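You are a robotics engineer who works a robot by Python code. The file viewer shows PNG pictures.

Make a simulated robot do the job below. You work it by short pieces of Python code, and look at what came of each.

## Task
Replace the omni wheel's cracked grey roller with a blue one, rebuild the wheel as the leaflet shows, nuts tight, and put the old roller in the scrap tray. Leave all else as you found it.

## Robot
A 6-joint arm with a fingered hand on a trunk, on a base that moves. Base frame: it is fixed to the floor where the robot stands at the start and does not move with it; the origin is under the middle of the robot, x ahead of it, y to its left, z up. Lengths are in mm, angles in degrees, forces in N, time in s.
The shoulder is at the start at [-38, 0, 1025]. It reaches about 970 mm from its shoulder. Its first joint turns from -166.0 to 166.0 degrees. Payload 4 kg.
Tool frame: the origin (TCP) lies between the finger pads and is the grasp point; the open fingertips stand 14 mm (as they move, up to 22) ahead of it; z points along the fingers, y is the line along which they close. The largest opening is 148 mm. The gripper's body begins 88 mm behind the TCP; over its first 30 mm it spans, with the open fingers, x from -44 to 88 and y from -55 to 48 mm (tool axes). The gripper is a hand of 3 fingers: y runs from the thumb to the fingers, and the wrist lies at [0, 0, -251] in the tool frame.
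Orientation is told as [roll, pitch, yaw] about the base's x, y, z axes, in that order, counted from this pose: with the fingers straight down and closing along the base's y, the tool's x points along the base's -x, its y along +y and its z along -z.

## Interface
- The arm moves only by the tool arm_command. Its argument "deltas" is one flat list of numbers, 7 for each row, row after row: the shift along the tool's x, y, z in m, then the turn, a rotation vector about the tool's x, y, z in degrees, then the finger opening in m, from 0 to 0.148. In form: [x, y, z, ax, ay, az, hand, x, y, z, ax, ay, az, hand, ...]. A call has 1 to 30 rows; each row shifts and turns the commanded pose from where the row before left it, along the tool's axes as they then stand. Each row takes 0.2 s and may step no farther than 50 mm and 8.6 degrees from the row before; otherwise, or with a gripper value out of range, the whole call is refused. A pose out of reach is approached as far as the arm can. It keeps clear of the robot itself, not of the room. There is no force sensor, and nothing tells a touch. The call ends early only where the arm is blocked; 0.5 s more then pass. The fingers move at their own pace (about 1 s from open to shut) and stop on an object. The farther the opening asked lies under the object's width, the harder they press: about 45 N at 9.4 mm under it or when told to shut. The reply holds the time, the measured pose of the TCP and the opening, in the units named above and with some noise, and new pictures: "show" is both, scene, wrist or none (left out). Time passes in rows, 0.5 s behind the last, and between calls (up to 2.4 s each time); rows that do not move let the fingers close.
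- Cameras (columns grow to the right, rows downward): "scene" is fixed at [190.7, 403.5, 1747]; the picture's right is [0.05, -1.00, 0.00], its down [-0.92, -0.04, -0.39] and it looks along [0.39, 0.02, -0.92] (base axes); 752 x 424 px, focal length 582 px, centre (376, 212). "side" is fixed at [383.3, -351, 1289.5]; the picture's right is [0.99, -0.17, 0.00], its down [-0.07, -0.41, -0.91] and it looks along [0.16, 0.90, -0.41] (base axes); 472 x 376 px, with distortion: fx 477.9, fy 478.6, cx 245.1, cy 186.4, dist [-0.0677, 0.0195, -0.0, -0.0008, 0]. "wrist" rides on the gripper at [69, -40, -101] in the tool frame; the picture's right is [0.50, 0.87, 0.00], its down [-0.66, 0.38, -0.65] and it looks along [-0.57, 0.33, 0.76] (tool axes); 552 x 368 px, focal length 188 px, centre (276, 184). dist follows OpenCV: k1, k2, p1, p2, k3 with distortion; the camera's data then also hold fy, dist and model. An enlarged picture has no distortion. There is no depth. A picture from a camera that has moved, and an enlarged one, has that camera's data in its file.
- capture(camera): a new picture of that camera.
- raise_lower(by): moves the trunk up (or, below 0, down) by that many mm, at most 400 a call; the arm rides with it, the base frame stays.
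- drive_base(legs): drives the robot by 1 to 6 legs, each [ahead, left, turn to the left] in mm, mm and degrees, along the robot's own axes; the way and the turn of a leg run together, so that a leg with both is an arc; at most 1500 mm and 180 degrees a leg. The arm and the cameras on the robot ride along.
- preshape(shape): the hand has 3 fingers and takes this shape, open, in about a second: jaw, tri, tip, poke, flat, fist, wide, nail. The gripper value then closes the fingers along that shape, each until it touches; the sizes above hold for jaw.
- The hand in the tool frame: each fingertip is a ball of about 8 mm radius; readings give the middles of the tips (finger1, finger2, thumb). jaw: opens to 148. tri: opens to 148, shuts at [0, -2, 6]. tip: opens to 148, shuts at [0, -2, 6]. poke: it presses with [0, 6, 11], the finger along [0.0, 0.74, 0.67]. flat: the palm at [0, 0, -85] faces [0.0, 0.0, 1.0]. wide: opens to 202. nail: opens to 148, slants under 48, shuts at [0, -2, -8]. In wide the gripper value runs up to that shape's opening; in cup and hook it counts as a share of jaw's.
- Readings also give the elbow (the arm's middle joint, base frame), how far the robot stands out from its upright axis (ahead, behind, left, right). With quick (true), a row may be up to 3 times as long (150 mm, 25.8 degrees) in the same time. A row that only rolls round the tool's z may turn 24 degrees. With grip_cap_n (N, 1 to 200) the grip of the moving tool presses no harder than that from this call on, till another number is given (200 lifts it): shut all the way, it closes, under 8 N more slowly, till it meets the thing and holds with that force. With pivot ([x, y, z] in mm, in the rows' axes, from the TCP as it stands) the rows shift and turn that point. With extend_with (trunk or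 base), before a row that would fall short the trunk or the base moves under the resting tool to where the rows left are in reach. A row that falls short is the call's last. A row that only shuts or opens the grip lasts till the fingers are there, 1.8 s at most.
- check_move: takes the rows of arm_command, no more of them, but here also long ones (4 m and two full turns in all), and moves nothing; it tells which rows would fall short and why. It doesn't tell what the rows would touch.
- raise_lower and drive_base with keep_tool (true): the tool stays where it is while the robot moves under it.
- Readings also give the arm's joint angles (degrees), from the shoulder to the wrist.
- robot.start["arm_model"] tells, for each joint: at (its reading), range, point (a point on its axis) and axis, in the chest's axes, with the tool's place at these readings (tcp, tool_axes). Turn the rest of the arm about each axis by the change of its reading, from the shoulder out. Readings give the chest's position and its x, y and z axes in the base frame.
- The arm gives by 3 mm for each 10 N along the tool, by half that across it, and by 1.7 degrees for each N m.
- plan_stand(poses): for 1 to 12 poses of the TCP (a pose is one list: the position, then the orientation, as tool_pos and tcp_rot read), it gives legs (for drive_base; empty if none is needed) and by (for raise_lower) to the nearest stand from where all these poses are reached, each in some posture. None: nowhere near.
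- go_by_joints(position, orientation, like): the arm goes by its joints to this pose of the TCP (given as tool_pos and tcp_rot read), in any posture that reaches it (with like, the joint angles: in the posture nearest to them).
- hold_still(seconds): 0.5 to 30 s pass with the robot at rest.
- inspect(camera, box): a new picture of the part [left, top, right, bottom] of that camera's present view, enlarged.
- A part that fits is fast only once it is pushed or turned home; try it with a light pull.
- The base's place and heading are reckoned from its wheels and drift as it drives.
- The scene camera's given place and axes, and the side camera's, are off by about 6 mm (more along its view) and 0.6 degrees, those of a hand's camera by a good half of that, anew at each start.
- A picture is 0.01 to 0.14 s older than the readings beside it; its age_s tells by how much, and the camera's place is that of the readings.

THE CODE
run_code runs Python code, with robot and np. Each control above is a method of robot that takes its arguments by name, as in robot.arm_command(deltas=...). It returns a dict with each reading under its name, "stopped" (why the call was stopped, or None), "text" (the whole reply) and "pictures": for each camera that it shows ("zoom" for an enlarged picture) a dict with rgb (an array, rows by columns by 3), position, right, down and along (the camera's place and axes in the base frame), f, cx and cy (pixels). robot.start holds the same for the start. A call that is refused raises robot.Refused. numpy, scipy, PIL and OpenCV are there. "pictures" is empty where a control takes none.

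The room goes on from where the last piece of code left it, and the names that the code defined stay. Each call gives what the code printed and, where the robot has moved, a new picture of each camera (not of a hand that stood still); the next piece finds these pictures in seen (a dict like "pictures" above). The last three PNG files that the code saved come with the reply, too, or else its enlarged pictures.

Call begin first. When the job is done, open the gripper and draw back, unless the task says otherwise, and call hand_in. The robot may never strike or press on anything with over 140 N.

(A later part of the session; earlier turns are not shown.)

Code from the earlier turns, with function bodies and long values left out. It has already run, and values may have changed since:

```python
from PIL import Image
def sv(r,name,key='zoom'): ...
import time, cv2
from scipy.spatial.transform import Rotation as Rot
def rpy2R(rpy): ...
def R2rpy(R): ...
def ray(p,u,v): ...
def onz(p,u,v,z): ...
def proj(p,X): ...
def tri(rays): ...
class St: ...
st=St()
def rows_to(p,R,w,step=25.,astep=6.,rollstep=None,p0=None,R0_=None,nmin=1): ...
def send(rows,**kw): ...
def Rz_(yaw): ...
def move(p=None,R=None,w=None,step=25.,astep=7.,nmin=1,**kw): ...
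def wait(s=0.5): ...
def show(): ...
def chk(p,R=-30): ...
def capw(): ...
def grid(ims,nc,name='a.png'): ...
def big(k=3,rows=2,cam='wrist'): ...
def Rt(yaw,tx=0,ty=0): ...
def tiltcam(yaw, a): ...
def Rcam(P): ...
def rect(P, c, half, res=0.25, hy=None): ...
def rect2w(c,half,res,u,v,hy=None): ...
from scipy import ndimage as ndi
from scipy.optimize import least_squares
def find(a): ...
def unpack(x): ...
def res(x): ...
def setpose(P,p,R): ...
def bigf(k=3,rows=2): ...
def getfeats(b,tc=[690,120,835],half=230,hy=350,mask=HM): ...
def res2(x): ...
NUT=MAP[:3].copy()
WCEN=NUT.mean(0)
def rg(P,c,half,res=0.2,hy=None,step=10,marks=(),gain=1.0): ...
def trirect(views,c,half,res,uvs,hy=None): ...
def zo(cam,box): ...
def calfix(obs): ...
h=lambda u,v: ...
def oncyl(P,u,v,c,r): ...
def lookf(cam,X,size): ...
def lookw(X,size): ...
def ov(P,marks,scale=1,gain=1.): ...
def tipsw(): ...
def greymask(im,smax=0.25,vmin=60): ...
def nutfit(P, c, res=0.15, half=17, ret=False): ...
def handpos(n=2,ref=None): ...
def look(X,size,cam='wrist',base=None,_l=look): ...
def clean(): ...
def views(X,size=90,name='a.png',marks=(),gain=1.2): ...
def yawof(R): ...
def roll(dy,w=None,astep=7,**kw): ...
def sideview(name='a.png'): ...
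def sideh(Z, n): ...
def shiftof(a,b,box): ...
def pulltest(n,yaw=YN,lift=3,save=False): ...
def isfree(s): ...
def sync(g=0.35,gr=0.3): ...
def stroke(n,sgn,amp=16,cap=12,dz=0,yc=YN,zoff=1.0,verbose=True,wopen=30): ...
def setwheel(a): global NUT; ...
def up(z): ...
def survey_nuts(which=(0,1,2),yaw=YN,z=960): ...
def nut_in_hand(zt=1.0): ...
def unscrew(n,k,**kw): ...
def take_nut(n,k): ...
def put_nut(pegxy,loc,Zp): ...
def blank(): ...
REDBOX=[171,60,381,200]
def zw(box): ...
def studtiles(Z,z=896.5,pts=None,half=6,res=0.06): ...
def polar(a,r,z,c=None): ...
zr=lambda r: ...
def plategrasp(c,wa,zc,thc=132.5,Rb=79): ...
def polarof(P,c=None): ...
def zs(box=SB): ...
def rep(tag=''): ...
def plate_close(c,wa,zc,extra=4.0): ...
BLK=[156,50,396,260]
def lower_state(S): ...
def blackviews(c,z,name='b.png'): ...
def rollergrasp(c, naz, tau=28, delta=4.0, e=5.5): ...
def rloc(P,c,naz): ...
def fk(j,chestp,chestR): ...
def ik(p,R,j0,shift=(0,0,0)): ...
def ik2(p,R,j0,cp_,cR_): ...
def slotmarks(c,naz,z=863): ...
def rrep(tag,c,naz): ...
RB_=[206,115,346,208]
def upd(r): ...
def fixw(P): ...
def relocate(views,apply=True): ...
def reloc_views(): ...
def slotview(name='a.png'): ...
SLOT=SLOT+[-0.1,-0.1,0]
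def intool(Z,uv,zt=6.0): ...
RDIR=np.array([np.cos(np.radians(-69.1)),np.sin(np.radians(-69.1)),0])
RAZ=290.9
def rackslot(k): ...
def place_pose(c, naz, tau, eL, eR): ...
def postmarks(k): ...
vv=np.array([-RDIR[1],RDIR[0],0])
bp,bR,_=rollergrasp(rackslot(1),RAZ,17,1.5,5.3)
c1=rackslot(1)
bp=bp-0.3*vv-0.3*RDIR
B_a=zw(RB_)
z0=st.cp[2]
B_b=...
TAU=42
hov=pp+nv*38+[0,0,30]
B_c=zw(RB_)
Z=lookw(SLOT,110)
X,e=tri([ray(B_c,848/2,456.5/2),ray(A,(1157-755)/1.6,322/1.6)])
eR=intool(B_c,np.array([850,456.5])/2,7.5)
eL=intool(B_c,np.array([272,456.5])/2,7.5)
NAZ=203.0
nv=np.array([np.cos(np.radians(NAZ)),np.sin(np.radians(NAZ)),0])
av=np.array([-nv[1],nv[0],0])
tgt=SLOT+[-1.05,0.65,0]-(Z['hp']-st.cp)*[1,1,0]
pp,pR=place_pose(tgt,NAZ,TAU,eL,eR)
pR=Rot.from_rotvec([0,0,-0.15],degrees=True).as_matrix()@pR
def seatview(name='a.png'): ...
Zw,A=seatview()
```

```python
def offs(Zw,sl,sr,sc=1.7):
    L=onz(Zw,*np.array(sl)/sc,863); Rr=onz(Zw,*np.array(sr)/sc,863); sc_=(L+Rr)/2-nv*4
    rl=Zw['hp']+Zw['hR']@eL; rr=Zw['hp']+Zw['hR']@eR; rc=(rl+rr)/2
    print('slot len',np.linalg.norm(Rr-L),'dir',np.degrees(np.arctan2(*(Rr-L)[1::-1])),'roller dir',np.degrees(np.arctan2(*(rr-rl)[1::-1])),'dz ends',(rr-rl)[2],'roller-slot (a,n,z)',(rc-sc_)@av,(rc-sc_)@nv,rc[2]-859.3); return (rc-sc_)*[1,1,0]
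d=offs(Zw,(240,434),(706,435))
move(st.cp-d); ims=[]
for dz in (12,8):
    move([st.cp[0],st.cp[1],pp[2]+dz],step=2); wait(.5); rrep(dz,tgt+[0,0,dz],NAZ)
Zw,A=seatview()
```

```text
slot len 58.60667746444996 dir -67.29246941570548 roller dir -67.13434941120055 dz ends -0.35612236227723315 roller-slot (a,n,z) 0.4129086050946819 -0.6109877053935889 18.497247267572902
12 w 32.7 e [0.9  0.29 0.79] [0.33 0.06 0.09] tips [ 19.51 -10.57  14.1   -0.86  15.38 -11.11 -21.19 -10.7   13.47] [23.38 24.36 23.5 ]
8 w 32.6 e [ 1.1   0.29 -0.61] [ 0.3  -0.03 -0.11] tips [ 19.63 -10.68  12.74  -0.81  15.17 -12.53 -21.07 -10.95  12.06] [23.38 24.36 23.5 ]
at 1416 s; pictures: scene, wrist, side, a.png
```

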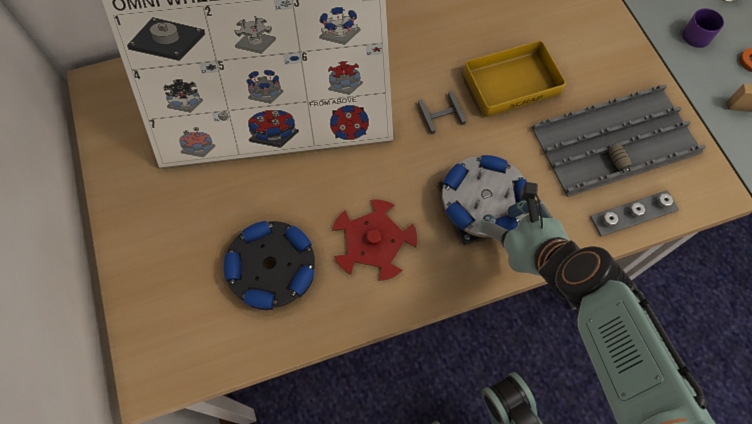

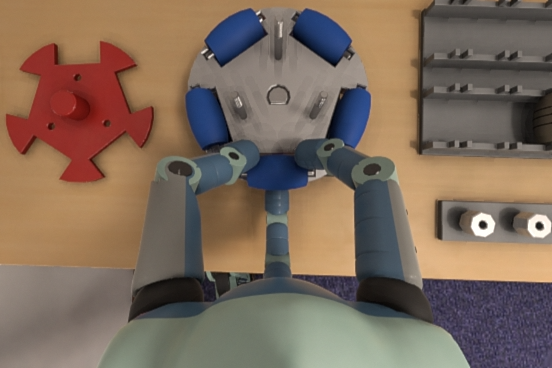

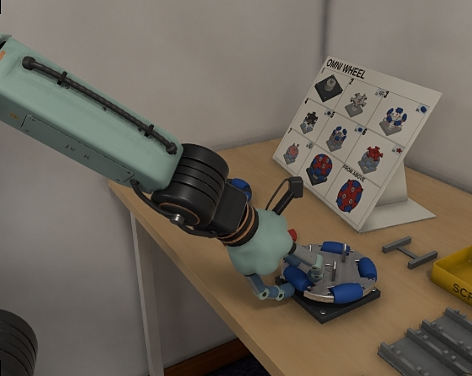

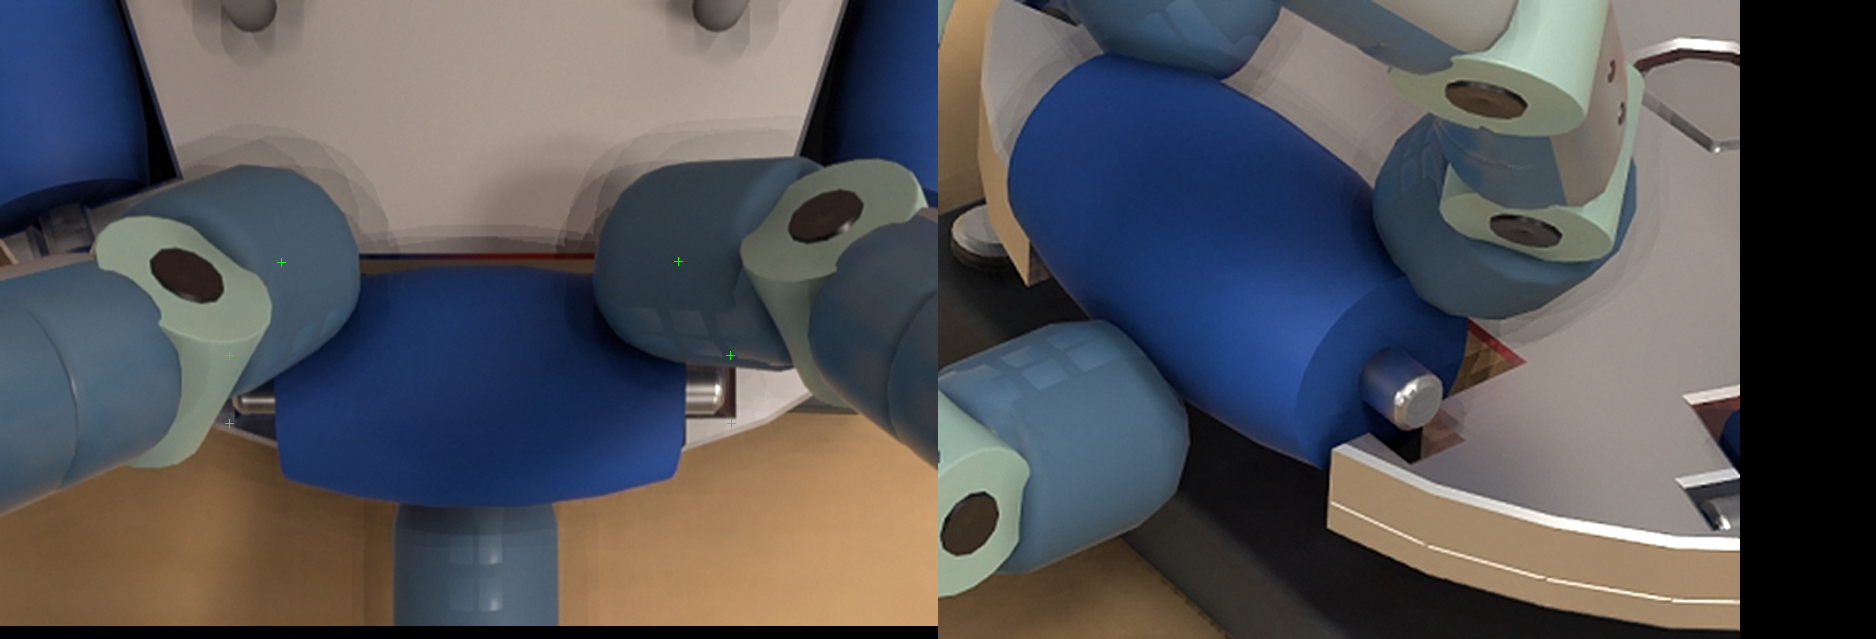

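```python
move(st.cp-nv*0.8); ims=[]
for dz in (5.5,3,1):
    move([st.cp[0],st.cp[1],pp[2]+dz],step=1.3); wait(.5); rrep(dz,tgt+[0,0,dz],NAZ); ims.append(ov(lookf('side',tgt+av*20+[0,0,5],60),[],1.1,1.3))
Zw=zw(RB_); grid(ims+[ov(Zw,[],1.1,1.3)],2)
```

```text
5.5 w 32.6 e [ 1.76 -0.62 -0.51] [ 0.3  -0.03 -0.01] tips [ 20.71 -11.76  12.84   0.31  14.12 -12.43 -19.99 -11.97  12.16] [23.38 24.36 23.5 ]
3 w 32.9 e [0.86 0.38 0.69] [ 0.3  -0.03 -0.01] tips [ 19.43 -11.33  14.04  -0.96  14.55 -11.23 -21.26 -11.53  13.36] [23.38 24.36 23.5 ]
1 w 32.9 e [1.26 0.38 1.49] [ 0.3  -0.03 -0.01] tips [ 19.59 -11.7   14.84  -0.8   14.19 -10.43 -21.11 -11.9   14.16] [23.38 24.36 23.5 ]
at 1420 s; pictures: scene, wrist, side, a.png
```

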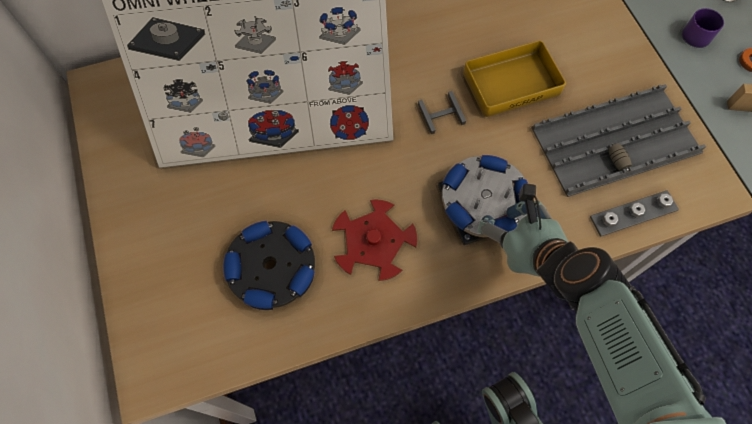

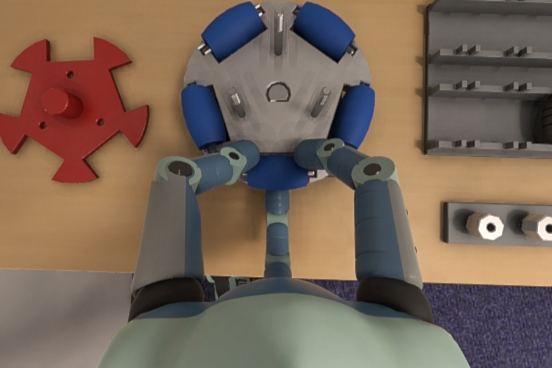

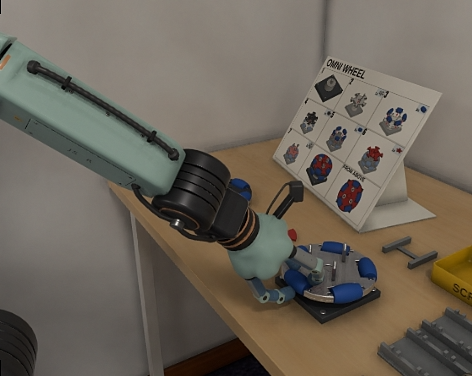

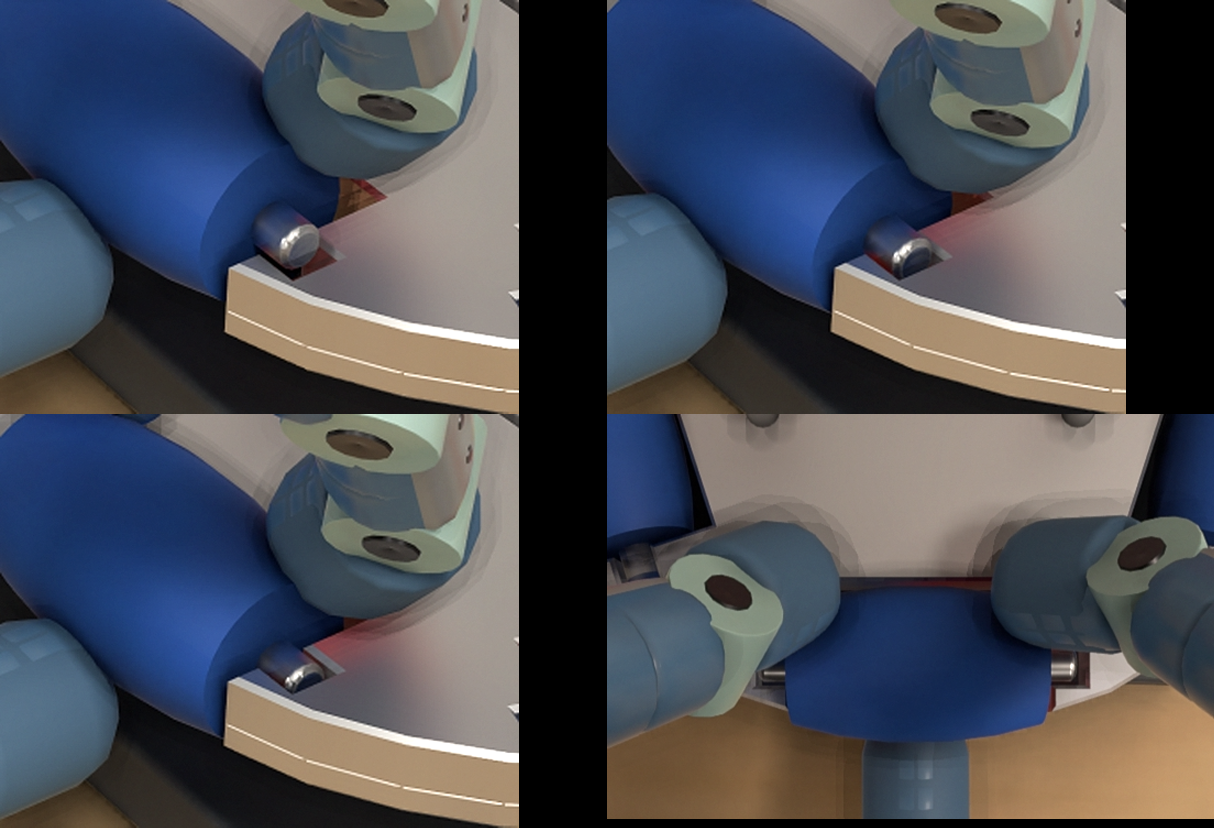

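```python
move(st.cp+[0,0,-1]); move(w=54); wait(.7); rrep('open',tgt,NAZ); move(st.cp-st.cR[:,2]*35,step=5); wait(.5); sync()
Z=slotview('b.png')
move(st.cp+[0,0,60]); move([600,225,985],Rz_(-150),astep=5); move([WCEN[0],WCEN[1],960],-120,w=148); wait(.7); sync()
LV=[lookw([WCEN[0],WCEN[1],863],230)]
move([WCEN[0],WCEN[1],1040],-60); wait(.5); A=lookf('side',WCEN+[0,0,-40],180)
grid([ov(LV[0],[],1.6,1.2),ov(A,[],1.6,1.3)],2,'a.png')
```

```text
open w 54.7 e [-0.14  0.18  1.19] [ 0.3  -0.03 -0.01] tips [ 29.51 -15.14  16.72  -0.62  23.34 -18.59 -30.94 -14.69  17.92] [34.81 35.42 34.6 ]
at 1433 s; pictures: scene, wrist, side, b.png, a.png
```

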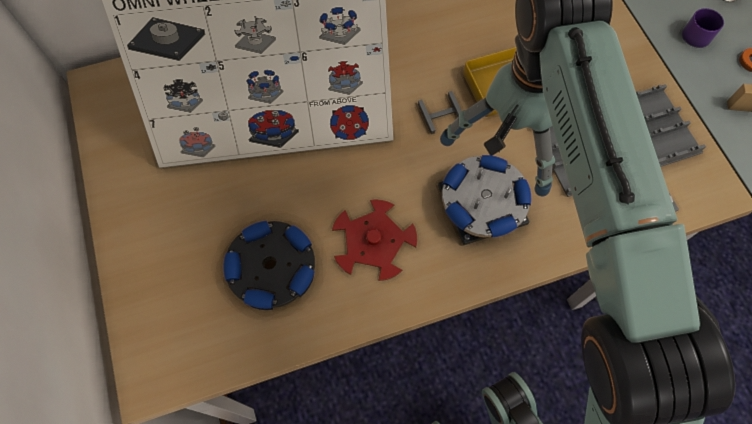

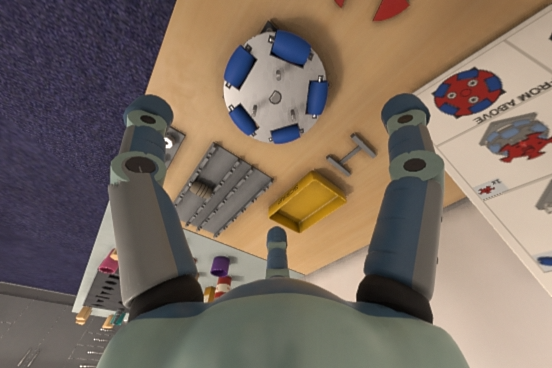

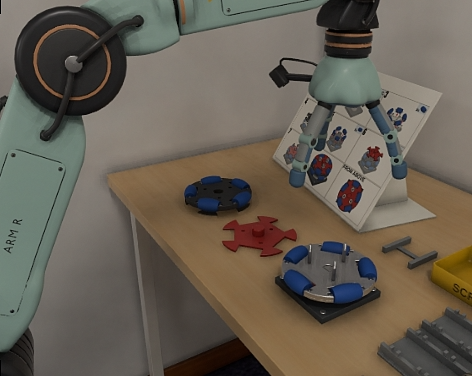

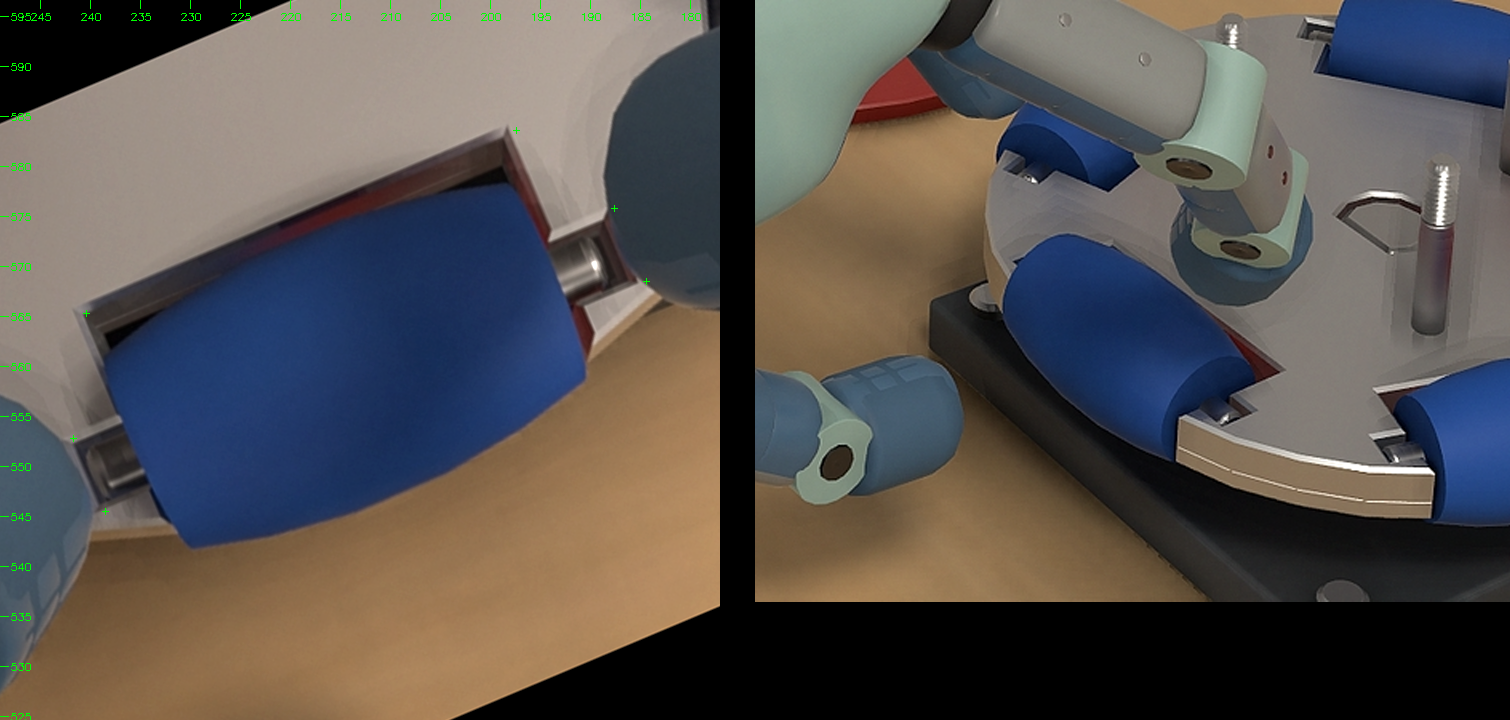

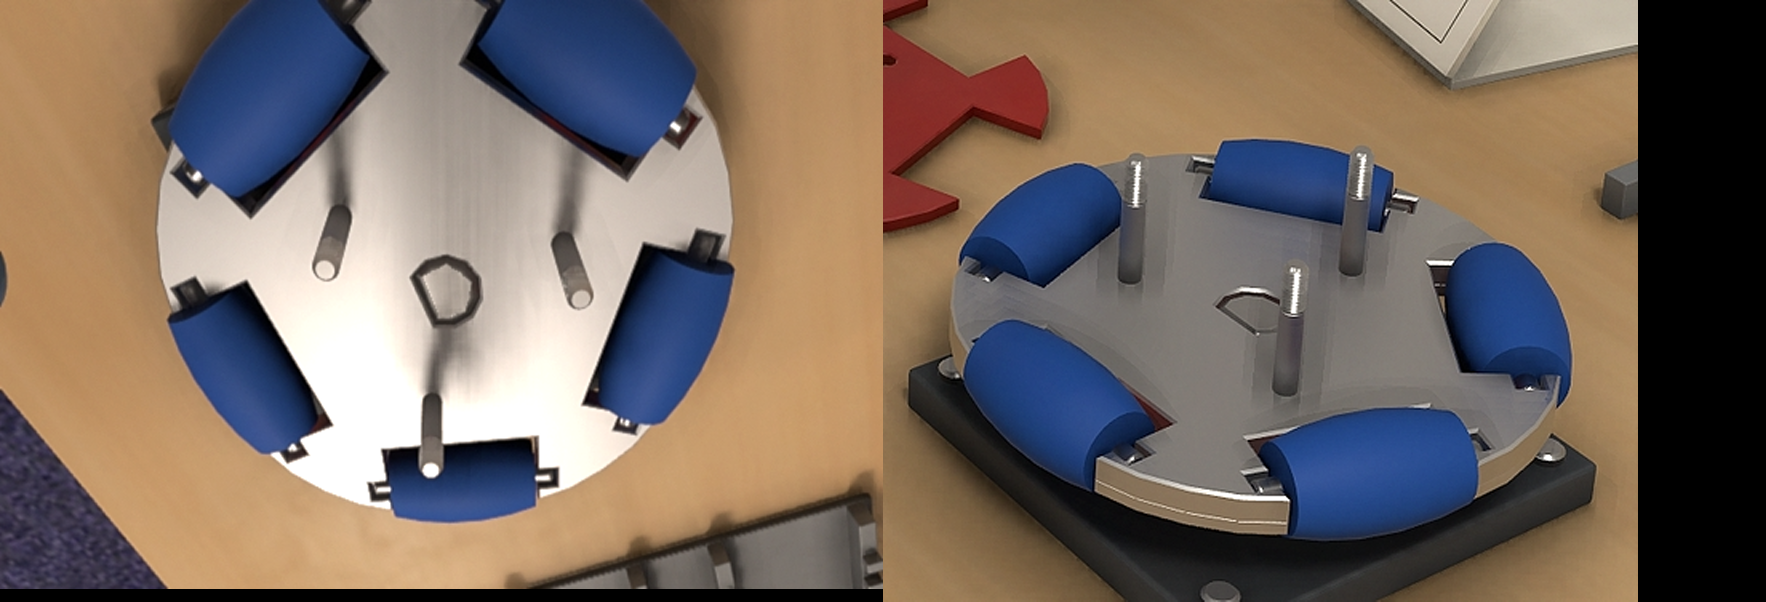

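```python
move([620,220,1040],-60)
upd(robot.raise_lower(by=250,keep_tool=True)); r=upd(robot.drive_base(legs=[[60,-80,0]],keep_tool=True)); print(r['text'][-420:])
wait(1); sync(1,1)
RLV=reloc_views(); x=relocate(RLV)
setwheel(22.8-21.1); STV=[]
for yaw in (-125,-40):
    move([WCEN[0],WCEN[1],945],yaw,w=148,astep=8); wait(.7); sync(); STV.append(lookw([WCEN[0],WCEN[1],896],120))
grid(sum([studtiles(b,half=6,res=0.04) for b in STV],[]),3,'a.png')
```

```text
e: jaw
fingertips: [[70.9, 40.5, 6.2], [-71.4, 41.3, 6.1], [0.3, -82.0, 6.0]]
joint angles: [12.2, 6.2, 0.0, 113.7, 2.2, 52.3, -9.8]
elbow: [342.5, 112.7, 1470.3]
trunk travel left (down, up): [-269.0, 48.0]
robot x, y, heading: [251.6, 73.6, 33.7]
stands out: [447.0, 282.0, 382.0, 260.0]
chest position: [202.9, 41.6, 1122.8]
chest axes: [[0.8244, 0.5489, -0.1383], [-0.5542, 0.8324, -0.0003], [0.115, 0.0769, 0.9904]]
matches 26
matches 34
matches 36
matches 5
correction [ 0.55 -0.12 -0.58  0.05] median px 0.5149040189150753
at 1458 s; pictures: scene, wrist, side, a.png
```

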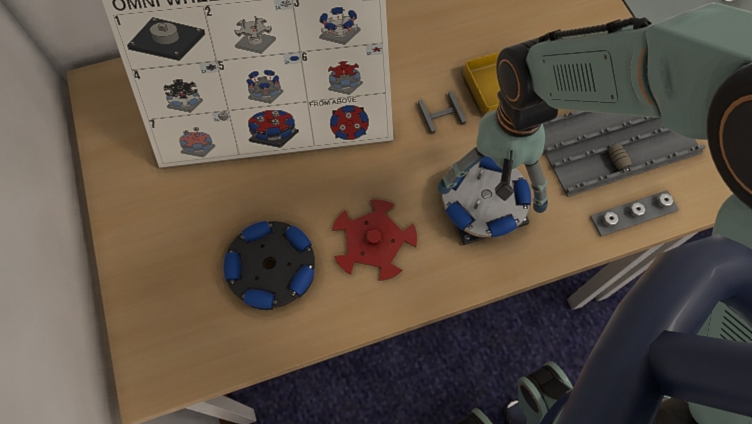

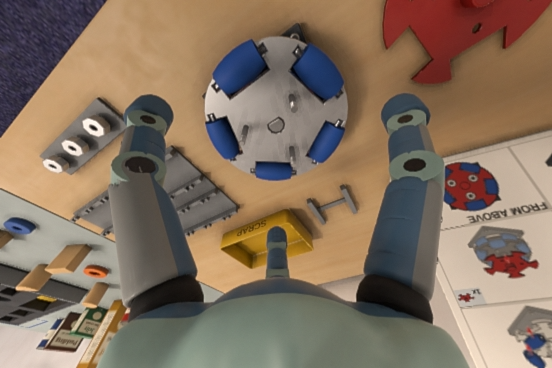

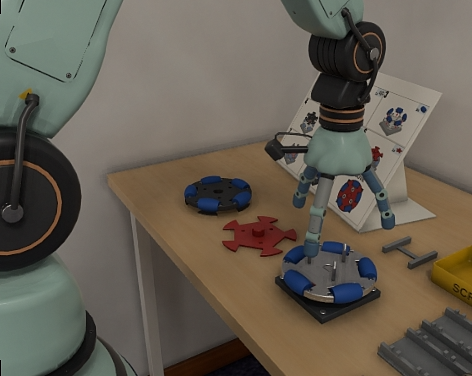

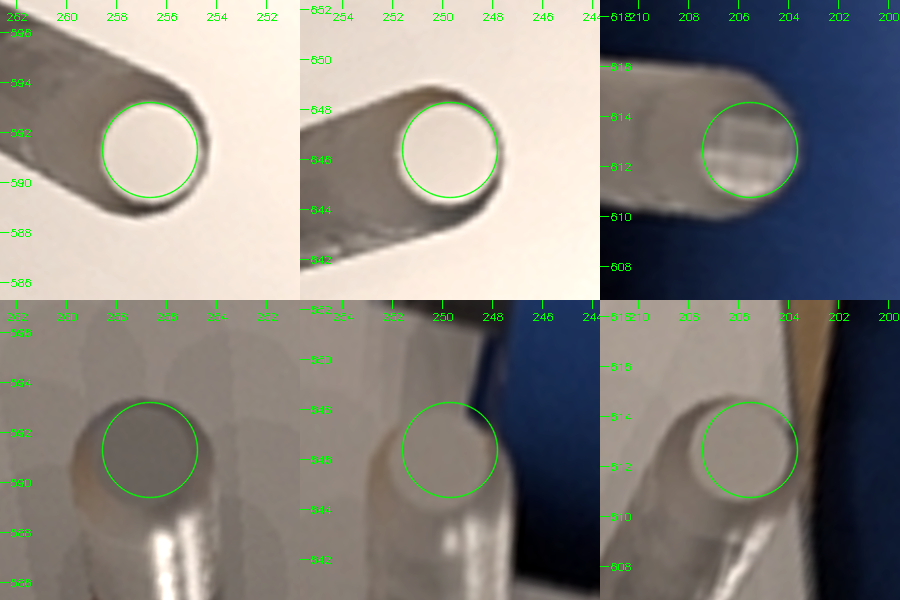

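```python
STUD=NUT.copy(); STUD[:,2]=896.5; STUD[:,:2]+=[-0.1,0.1]
move([590,260,990],-41.5); upd(robot.preshape(shape='wide')); st.cw=202
BLKC=np.array([489.5,591.5,0]); st.pc=BLKC
gp,gR,gT=plategrasp(BLKC,24.3,836.8)
move([gp[0],gp[1],960],gR); move(gp+[0,0,45]); wait(.7); sync()
def holefit(Z,c,wa,z,r=32.08,show_=None):
    # dark holes in the top view at height z
    out=[];ims=[]
    for k in range(3):
        p=polar(wa+120*k,r,z,c); im=rect(Z,p,9,0.06); g=cv2.GaussianBlur(im.astype(np.float32).max(2),(0,0),2)
        bg=np.median(np.concatenate([g[0],g[-1],g[:,0],g[:,-1]])); lo=np.percentile(g,3); m=g<bg-0.3*(bg-lo)
        m=ndi.binary_opening(ndi.binary_fill_holes(m),iterations=6); lab,n=ndi.label(m)
        i=1+np.argmin([np.linalg.norm(np.array(ndi.center_of_mass(lab==j+1))-150) for j in range(n)])
        cs,_=cv2.findContours((lab==i).astype(np.uint8),cv2.RETR_EXTERNAL,cv2.CHAIN_APPROX_NONE); (u,v),rr=cv2.minEnclosingCircle(cs[0])
        out.append(rect2w(p,9,0.06,u,v)); im=np.clip(im*2.0,0,255).astype(np.uint8).copy(); cv2.circle(im,(int(u),int(v)),int(rr),(0,255,0),1); cv2.putText(im,'r %.2f'%(rr*.06),(5,15),0,.5,(0,255,0)); ims.append(im)
    out=np.array(out); cc_=out.mean(0); d=out-cc_; a=np.degrees(np.arctan2(d[:,1],d[:,0]))-120*np.arange(3); a=(a-wa+180)%360-180+wa
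    print('holes centre',cc_,'angles',a,'radii',np.linalg.norm(d,axis=1)); return out,cc_,a.mean(),ims
Zb=lookw([BLKC[0],BLKC[1],842],130); H_,cb,ab,ims=holefit(Zb,BLKC,24.3,842.3); grid(ims+[ov(Zb,[],1,1.8)],4)
```

```text
[ 98.29  67.26   4.77 -19.35 840.08] 1.5090825857057164e-06
holes centre [489.67 590.72 842.3 ] angles [27.25 27.06 27.11] radii [31.81 31.78 31.88]
at 1465 s; pictures: scene, wrist, side
```

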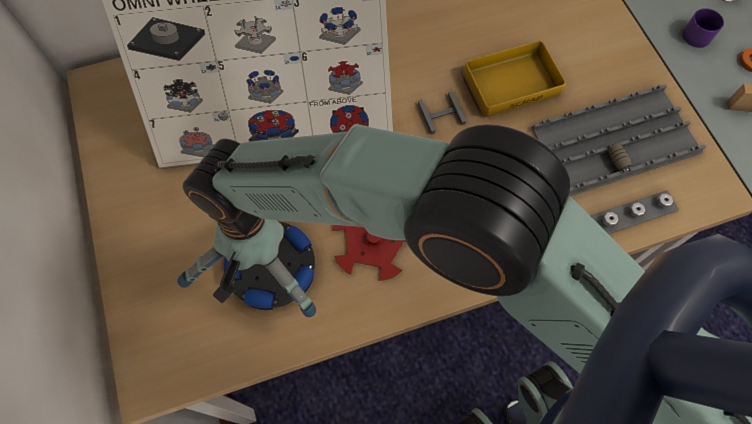

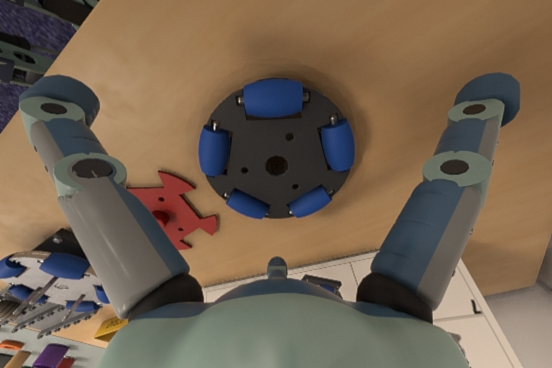

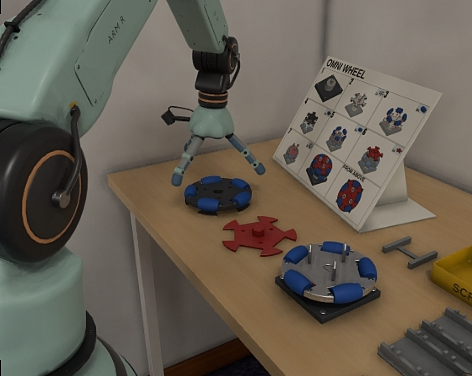

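```python
BLKC=np.array([490.0,590.65,0]); st.pc=BLKC
gp,gR,gT=plategrasp(BLKC,27.1,836.2)
move(gp+[0,0,15],gR,step=8); sync(.4); move(gp,gR,step=4); wait(.5); rep('at')
for cap in (1,3,6,10,16,28):
    move(w=0,grip_cap_n=cap); wait(.8); rep(cap)
Zw=lookw([*BLKC[:2],840],260); H_,cb,ab,ims=holefit(lookw([*BLKC[:2],842],130),BLKC,27.1,841.7); st.pc=cb; rep('held'); print('arm corners',(ab+72+18.4)%360,(ab+216-18.4)%360)
Image.fromarray(ov(Zw,[],1.8,1.6)).save('b.png'); grid(ims,3,'c.png')
```

```text
[ 98.29  67.26   4.77 -19.35 839.48] 1.509082585843578e-06
at w 201.8 e [-0.67  0.76  1.85] [0.08 0.28 0.28] tips [118.71 122.11 857.12 352.08  92.07 843.85 223.2  118.89 860.55] [111.   111.54 109.  ]
1 w 155.7 e [-0.67  0.96  1.85] [0.08 0.28 0.28] tips [124.2   79.98 837.88 351.87  81.86 839.03 221.1   96.79 841.42] [ 66.87 101.82  85.9 ]
3 w 152.1 e [-0.57  1.06  1.95] [-0.04  0.12  0.28] tips [124.27  78.36 837.59 351.86  81.65 838.16 220.05  92.58 839.6 ] [ 65.22 101.63  81.5 ]
6 w 146.6 e [-0.47  0.96  2.05] [0.02 0.2  0.28] tips [125.66  76.35 838.7  351.2   79.5  839.1  219.76  89.3  837.84] [63.   99.31 78.1 ]
10 w 144.5 e [-0.47 -0.74  1.65] [-0.03 -0.02  0.37] tips [129.67  73.06 837.18 349.18  79.54 837.61 219.84  86.8  836.19] [60.12 99.16 74.3 ]
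16 w 143.0 e [-0.37 -0.74  1.75] [-0.09 -0.1   0.37] tips [129.61  72.99 837.18 350.01  79.   837.91 219.63  85.61 835.44] [60.12 98.54 73.1 ]
28 w 141.7 e [-0.67 -0.84  1.95] [ 0.05 -0.08  0.16] tips [129.59  72.92 836.91 349.65  78.73 838.04 218.98  85.04 835.81] [59.98 98.54 72.1 ]
holes centre [487.73 583.22 841.7 ] angles [29.09 29.16 29.37] radii [31.82 31.98 31.86]
held w 141.7 e [-0.67 -0.84  1.95] [ 0.05 -0.08  0.16] tips [124.79  77.47 836.91 355.18  80.   838.04 215.81  78.72 835.81] [59.98 98.54 72.1 ]
arm corners 119.60344944784677 226.8034494478468
at 1481 s; pictures: scene, wrist, side, b.png, c.png
```

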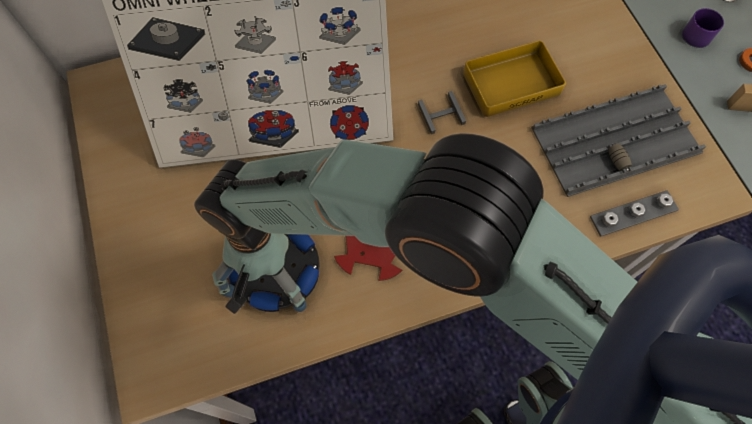

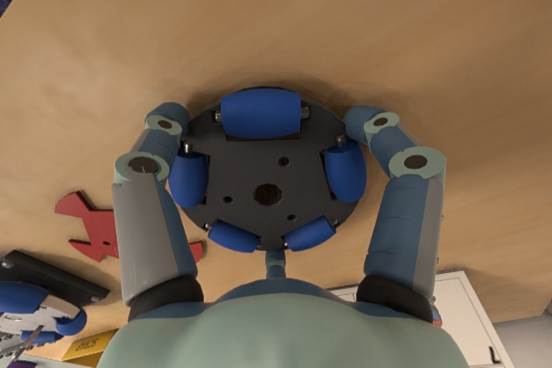

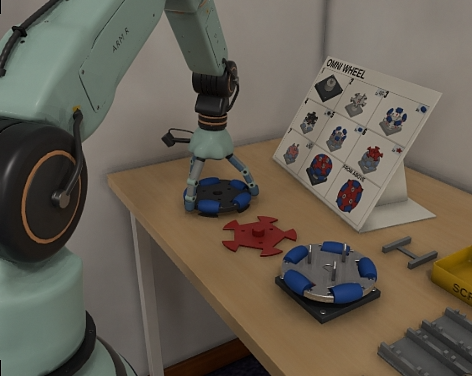

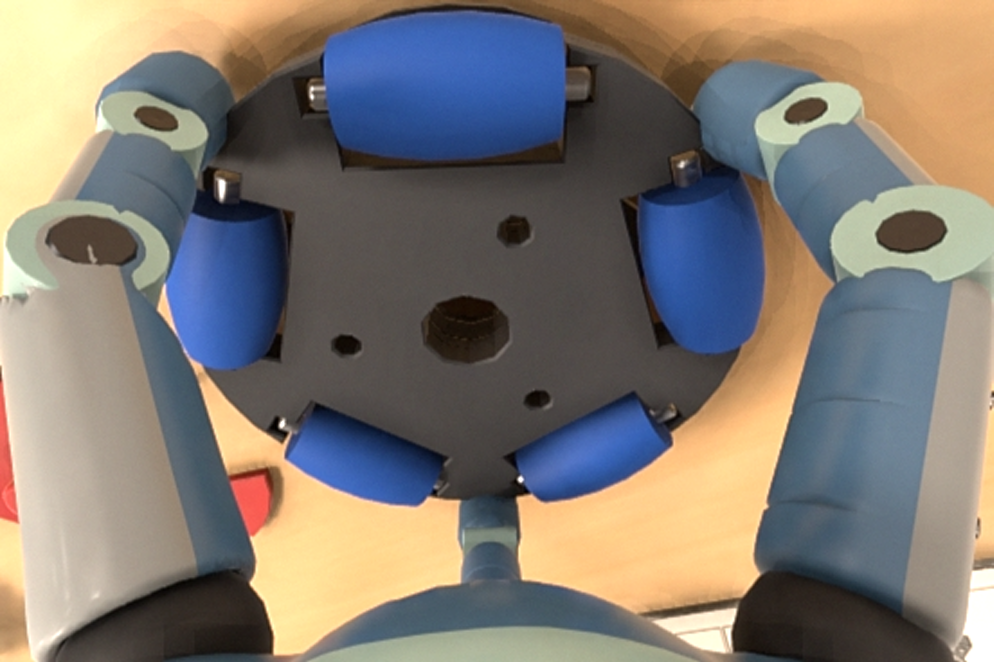

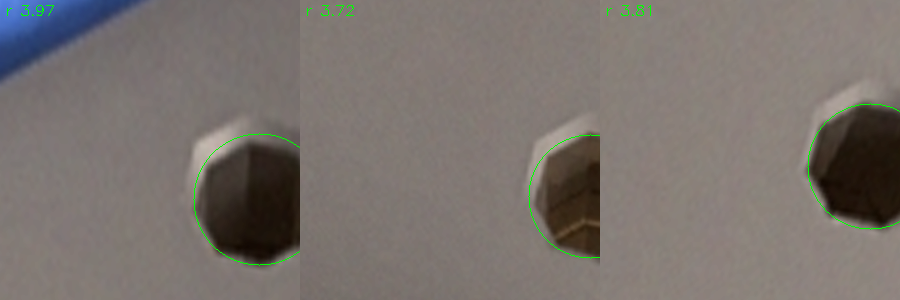

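```python
import inspect as _i
print(BLK, REDBOX)
Z=lookw(np.array([487.7,582.5,841.7]),130)
out,cb,ab,ims=holefit(Z,np.array([487.7,582.5,0]),29,841.7)
grid(ims,3,'a.png')
Image.fromarray(rg(Z,[487.7,582.5,841.7],95,0.25,gain=1.8)).save('b.png')
print(Z['hR'].T@(cb-Z['hp']))
rep()
```

```text
[156, 50, 396, 260] [171, 60, 381, 200]
holes centre [487.99 582.74 841.7 ] angles [29.58 29.51 29.84] radii [31.65 31.84 31.78]
[-20.45   3.56  -1.99]
 w 141.7 e [-0.67 -0.84  1.95] [ 0.05 -0.08  0.16] tips [124.79  77.47 836.91 355.18  80.   838.04 215.81  78.72 835.81] [59.98 98.54 72.1 ]
at 1481 s; pictures: a.png, b.png
```

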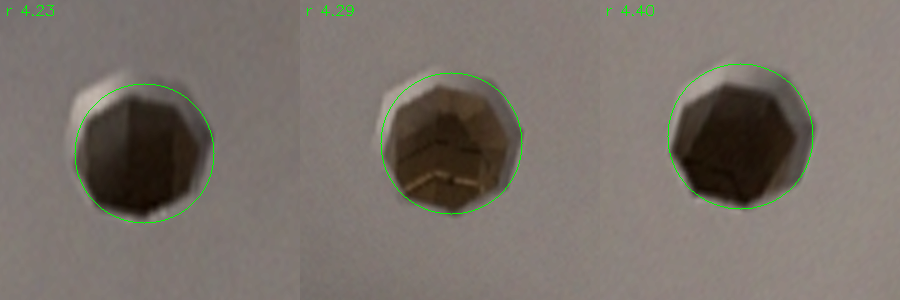

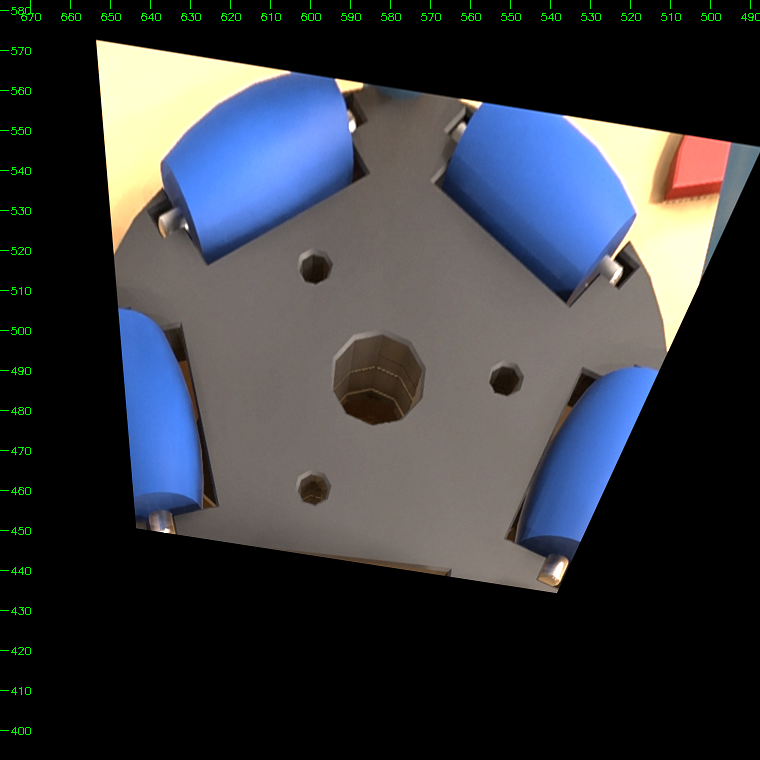

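```python
B0=zw(BLK)
for dz in [2,2,3,5]:
    move(st.cp+[0,0,dz]); 
    B1=zw(BLK)
    rep('dz%d'%dz)
    print(st.p)
grid([B0['rgb'],B1['rgb']],2,'a.png')
print(B0['rgb'].shape)
```

```text
dz2 w 141.6 e [-0.87 -1.24  0.45] [ 0.05 -0.08  0.16] tips [124.98  76.46 837.35 354.88  79.83 838.54 216.65  78.22 836.8 ] [59.22 98.54 71.5 ]
[470.01 592.4  841.93]
dz2 w 141.9 e [-0.17  0.06 -1.45] [0.03 0.06 0.27] tips [124.09  77.16 837.5  355.98  80.43 838.41 216.27  76.86 837.03] [59.22 98.54 71.5 ]
[470.71 593.7  842.03]
dz3 w 141.8 e [-1.27  0.06  0.55] [0.1  0.13 0.27] tips [123.94  77.91 842.73 355.93  79.33 843.26 215.79  77.75 842.03] [59.52 98.54 71.5 ]
[469.61 593.7  847.03]
dz5 w 111.5 e [-0.47  0.96  4.85] [-0.07 -1.66  0.21] tips [124.6   54.31 851.23 357.54  67.28 850.05 211.59  62.94 848.65] [35.78 85.95 57.1 ]
[470.41 594.6  856.33]
(368, 552, 3)
at 1483 s; pictures: scene, wrist, side, a.png
```

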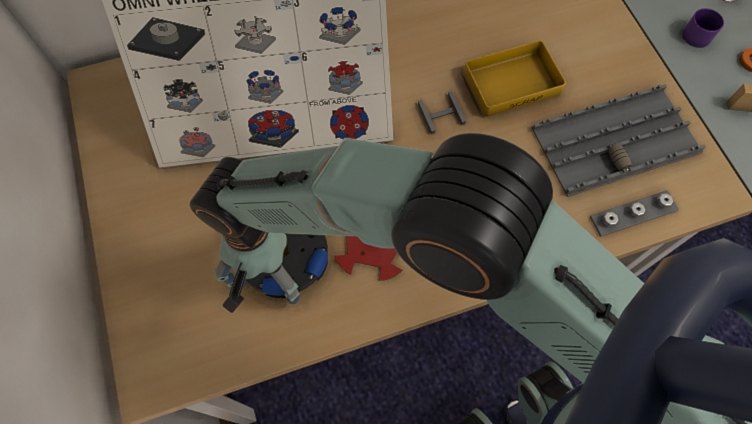

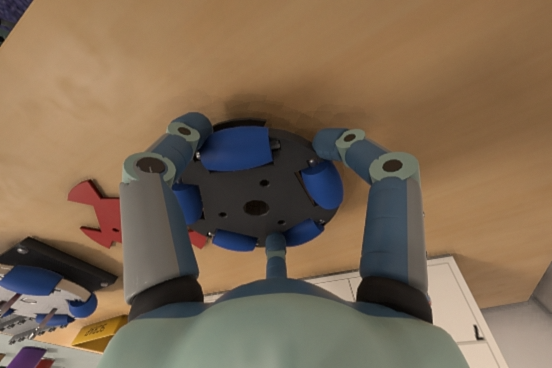

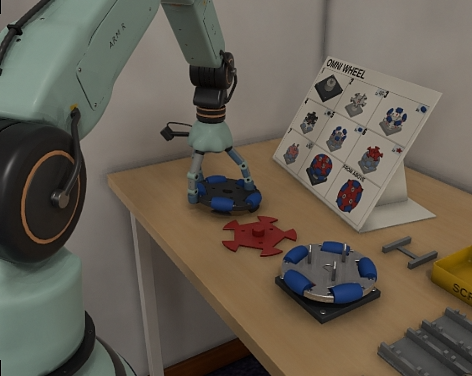

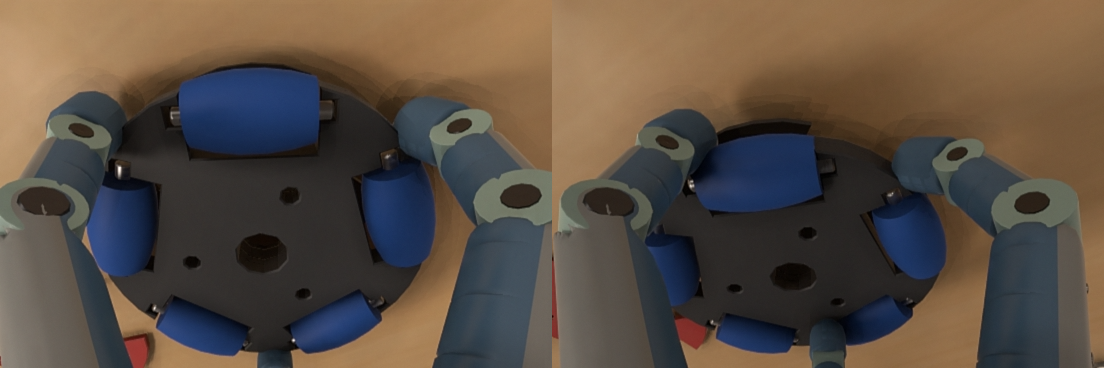

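```python
Z1=lookf('side',np.array([488,583,842.]),200); Z2=lookf('scene',np.array([488,583,842.]),220)
Image.fromarray(cv2.resize(np.clip(Z1['rgb']*1.4,0,255).astype(np.uint8),None,fx=2,fy=2,interpolation=cv2.INTER_CUBIC)).save('a.png')
Image.fromarray(cv2.resize(np.clip(Z2['rgb']*1.4,0,255).astype(np.uint8),None,fx=1.5,fy=1.5,interpolation=cv2.INTER_CUBIC)).save('b.png')
Z3=zw([156,90,366,260])
Image.fromarray(cv2.resize(np.clip(Z3['rgb']*1.6,0,255).astype(np.uint8),None,fx=2,fy=2,interpolation=cv2.INTER_CUBIC)).save('c.png')
print(tipsw())
```

```text
[[456.89 627.92 851.23]
 [554.95 580.34 850.05]
 [434.12 550.25 848.65]]
at 1483 s; pictures: a.png, b.png, c.png
```

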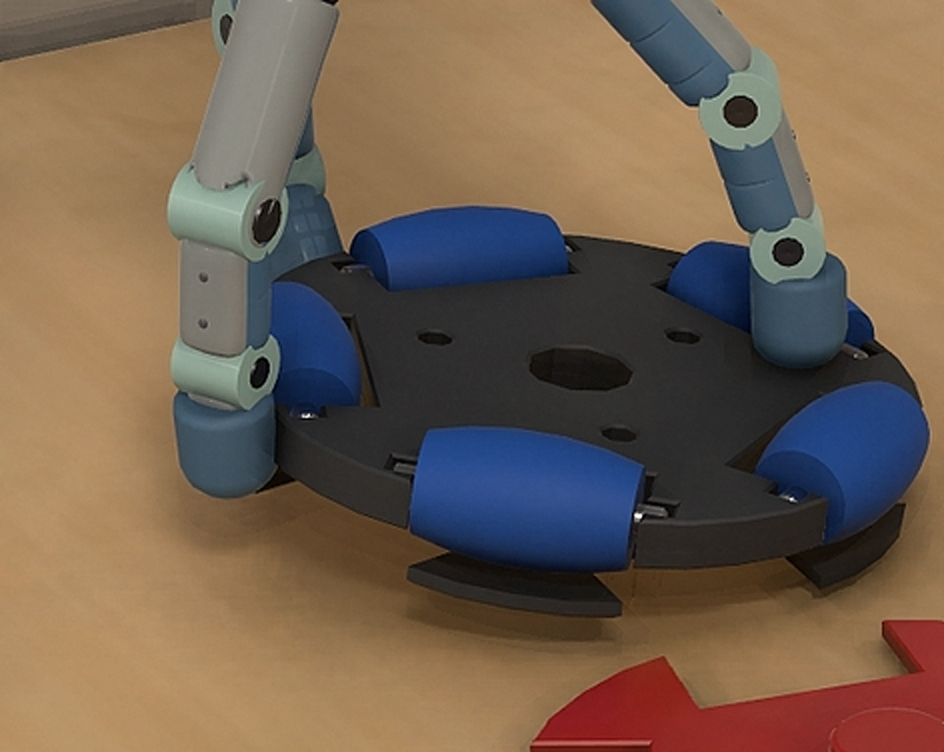

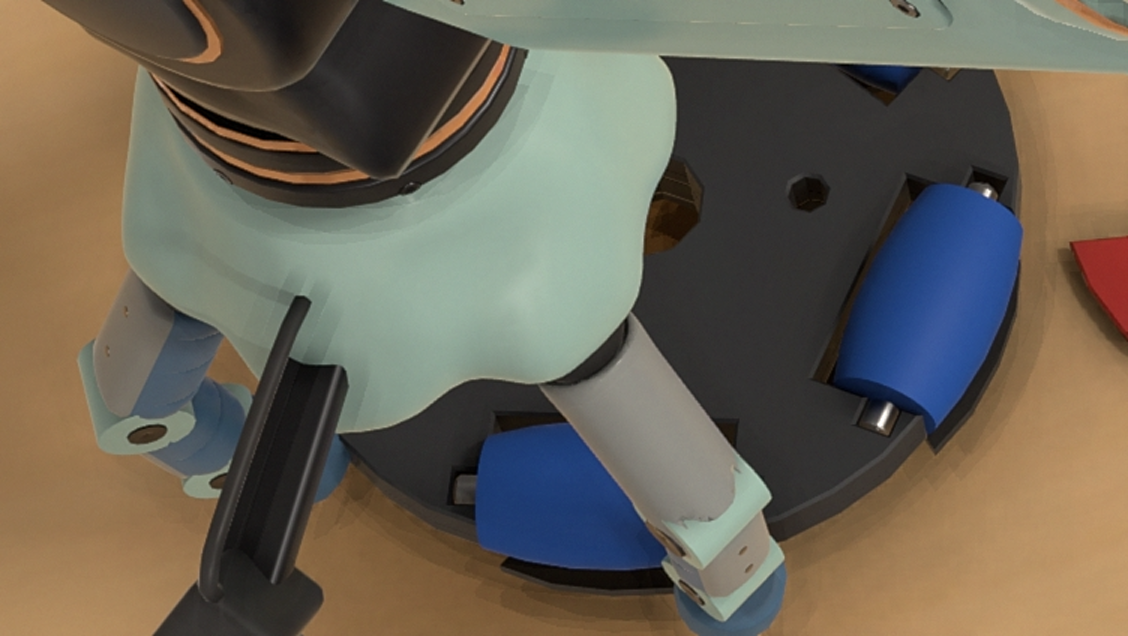

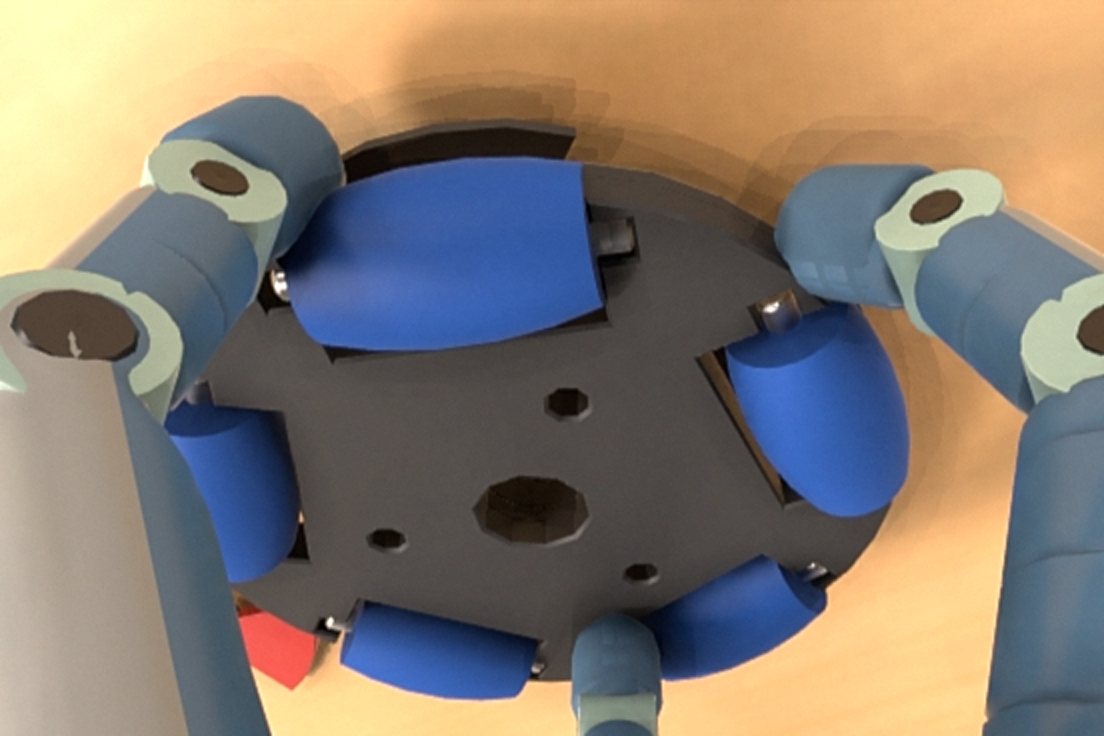

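```python
W=[(641,573),(567,403),(386,540),(531,510)]; S=[(682,335),(434,338),(619,433),(580,368)]
H=[]
for w_,s_ in zip(W,S):
    o1=np.array(Z3['position']); o2=np.array(Z1['position'])
    def rd(P,u,v):
        d=np.array(P['along'])+np.array(P['right'])*(u-P['cx'])/P['f']+np.array(P['down'])*(v-P['cy'])/P['f']; return d/np.linalg.norm(d)
    d1=rd(Z3,w_[0]/2,w_[1]/2); d2=rd(Z1,s_[0]/2,s_[1]/2)
    A=np.stack([d1,-d2],1); t=np.linalg.lstsq(A,o2-o1,rcond=None)[0]; p1=o1+t[0]*d1; p2=o2+t[1]*d2; H.append(p1); print(p1,p2)
H=np.array(H); n=np.cross(H[1]-H[0],H[2]-H[0]); n/=np.linalg.norm(n); print(n,np.degrees(np.arccos(abs(n[2]))),[np.linalg.norm(H[i]-H[(i+1)%3]) for i in range(3)])
# PnP from wrist alone
def fitplate(obs,x0):
    def pts(x):
        R=Rot.from_euler('xyz',[x[3],x[4],0],degrees=True).as_matrix()@Rot.from_euler('z',x[5],degrees=True).as_matrix()
        L=np.array([[32.08*np.cos(np.radians(120*k)),32.08*np.sin(np.radians(120*k)),0] for k in range(3)]+[[0,0,0]]); return x[:3]+L@R.T,R
    def res(x):
        X,_=pts(x); return np.concatenate([(proj(P,X)-np.array(uv)).ravel() for P,uv in obs])
    s=least_squares(res,x0); return s.x,pts(s.x),s.fun
x,(X,Rp),f=fitplate([(Z3,np.array(W)/2)],[488,583,845,0,0,29]); print(x,f.round(1),Rp[:,2])
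x,(X,Rp),f=fitplate([(Z1,np.array(S)/2)],[488,583,845,0,0,29]); print(x,f.round(1),Rp[:,2])
```

```text
[533.94 588.84 846.17] [533.37 588.65 845.55]
[479.77 582.65 852.63] [478.76 582.43 851.92]
[512.06 537.77 848.85] [511.4 537.6 848.3]
[508.4  569.58 848.74] [508.16 569.52 848.53]
[0.12 0.   0.99] 6.785795654702206 [np.float64(54.90483926340234), np.float64(55.41854378481463), np.float64(55.6271399476377)]
[508.18 569.83 849.52  -0.07   7.58  36.22] [-0.2 -0.3 -0.1 -0.3 -0.1 -0.3  0.4  0.9] [0.13 0.   0.99]
[508.49 573.26 846.85  -0.05   6.67  36.49] [ 0.2  0.   0.2  0.   0.2  0.  -0.6 -0.1] [0.12 0.   0.99]
at 1483 s; pictures: none, as the robot has not moved
```

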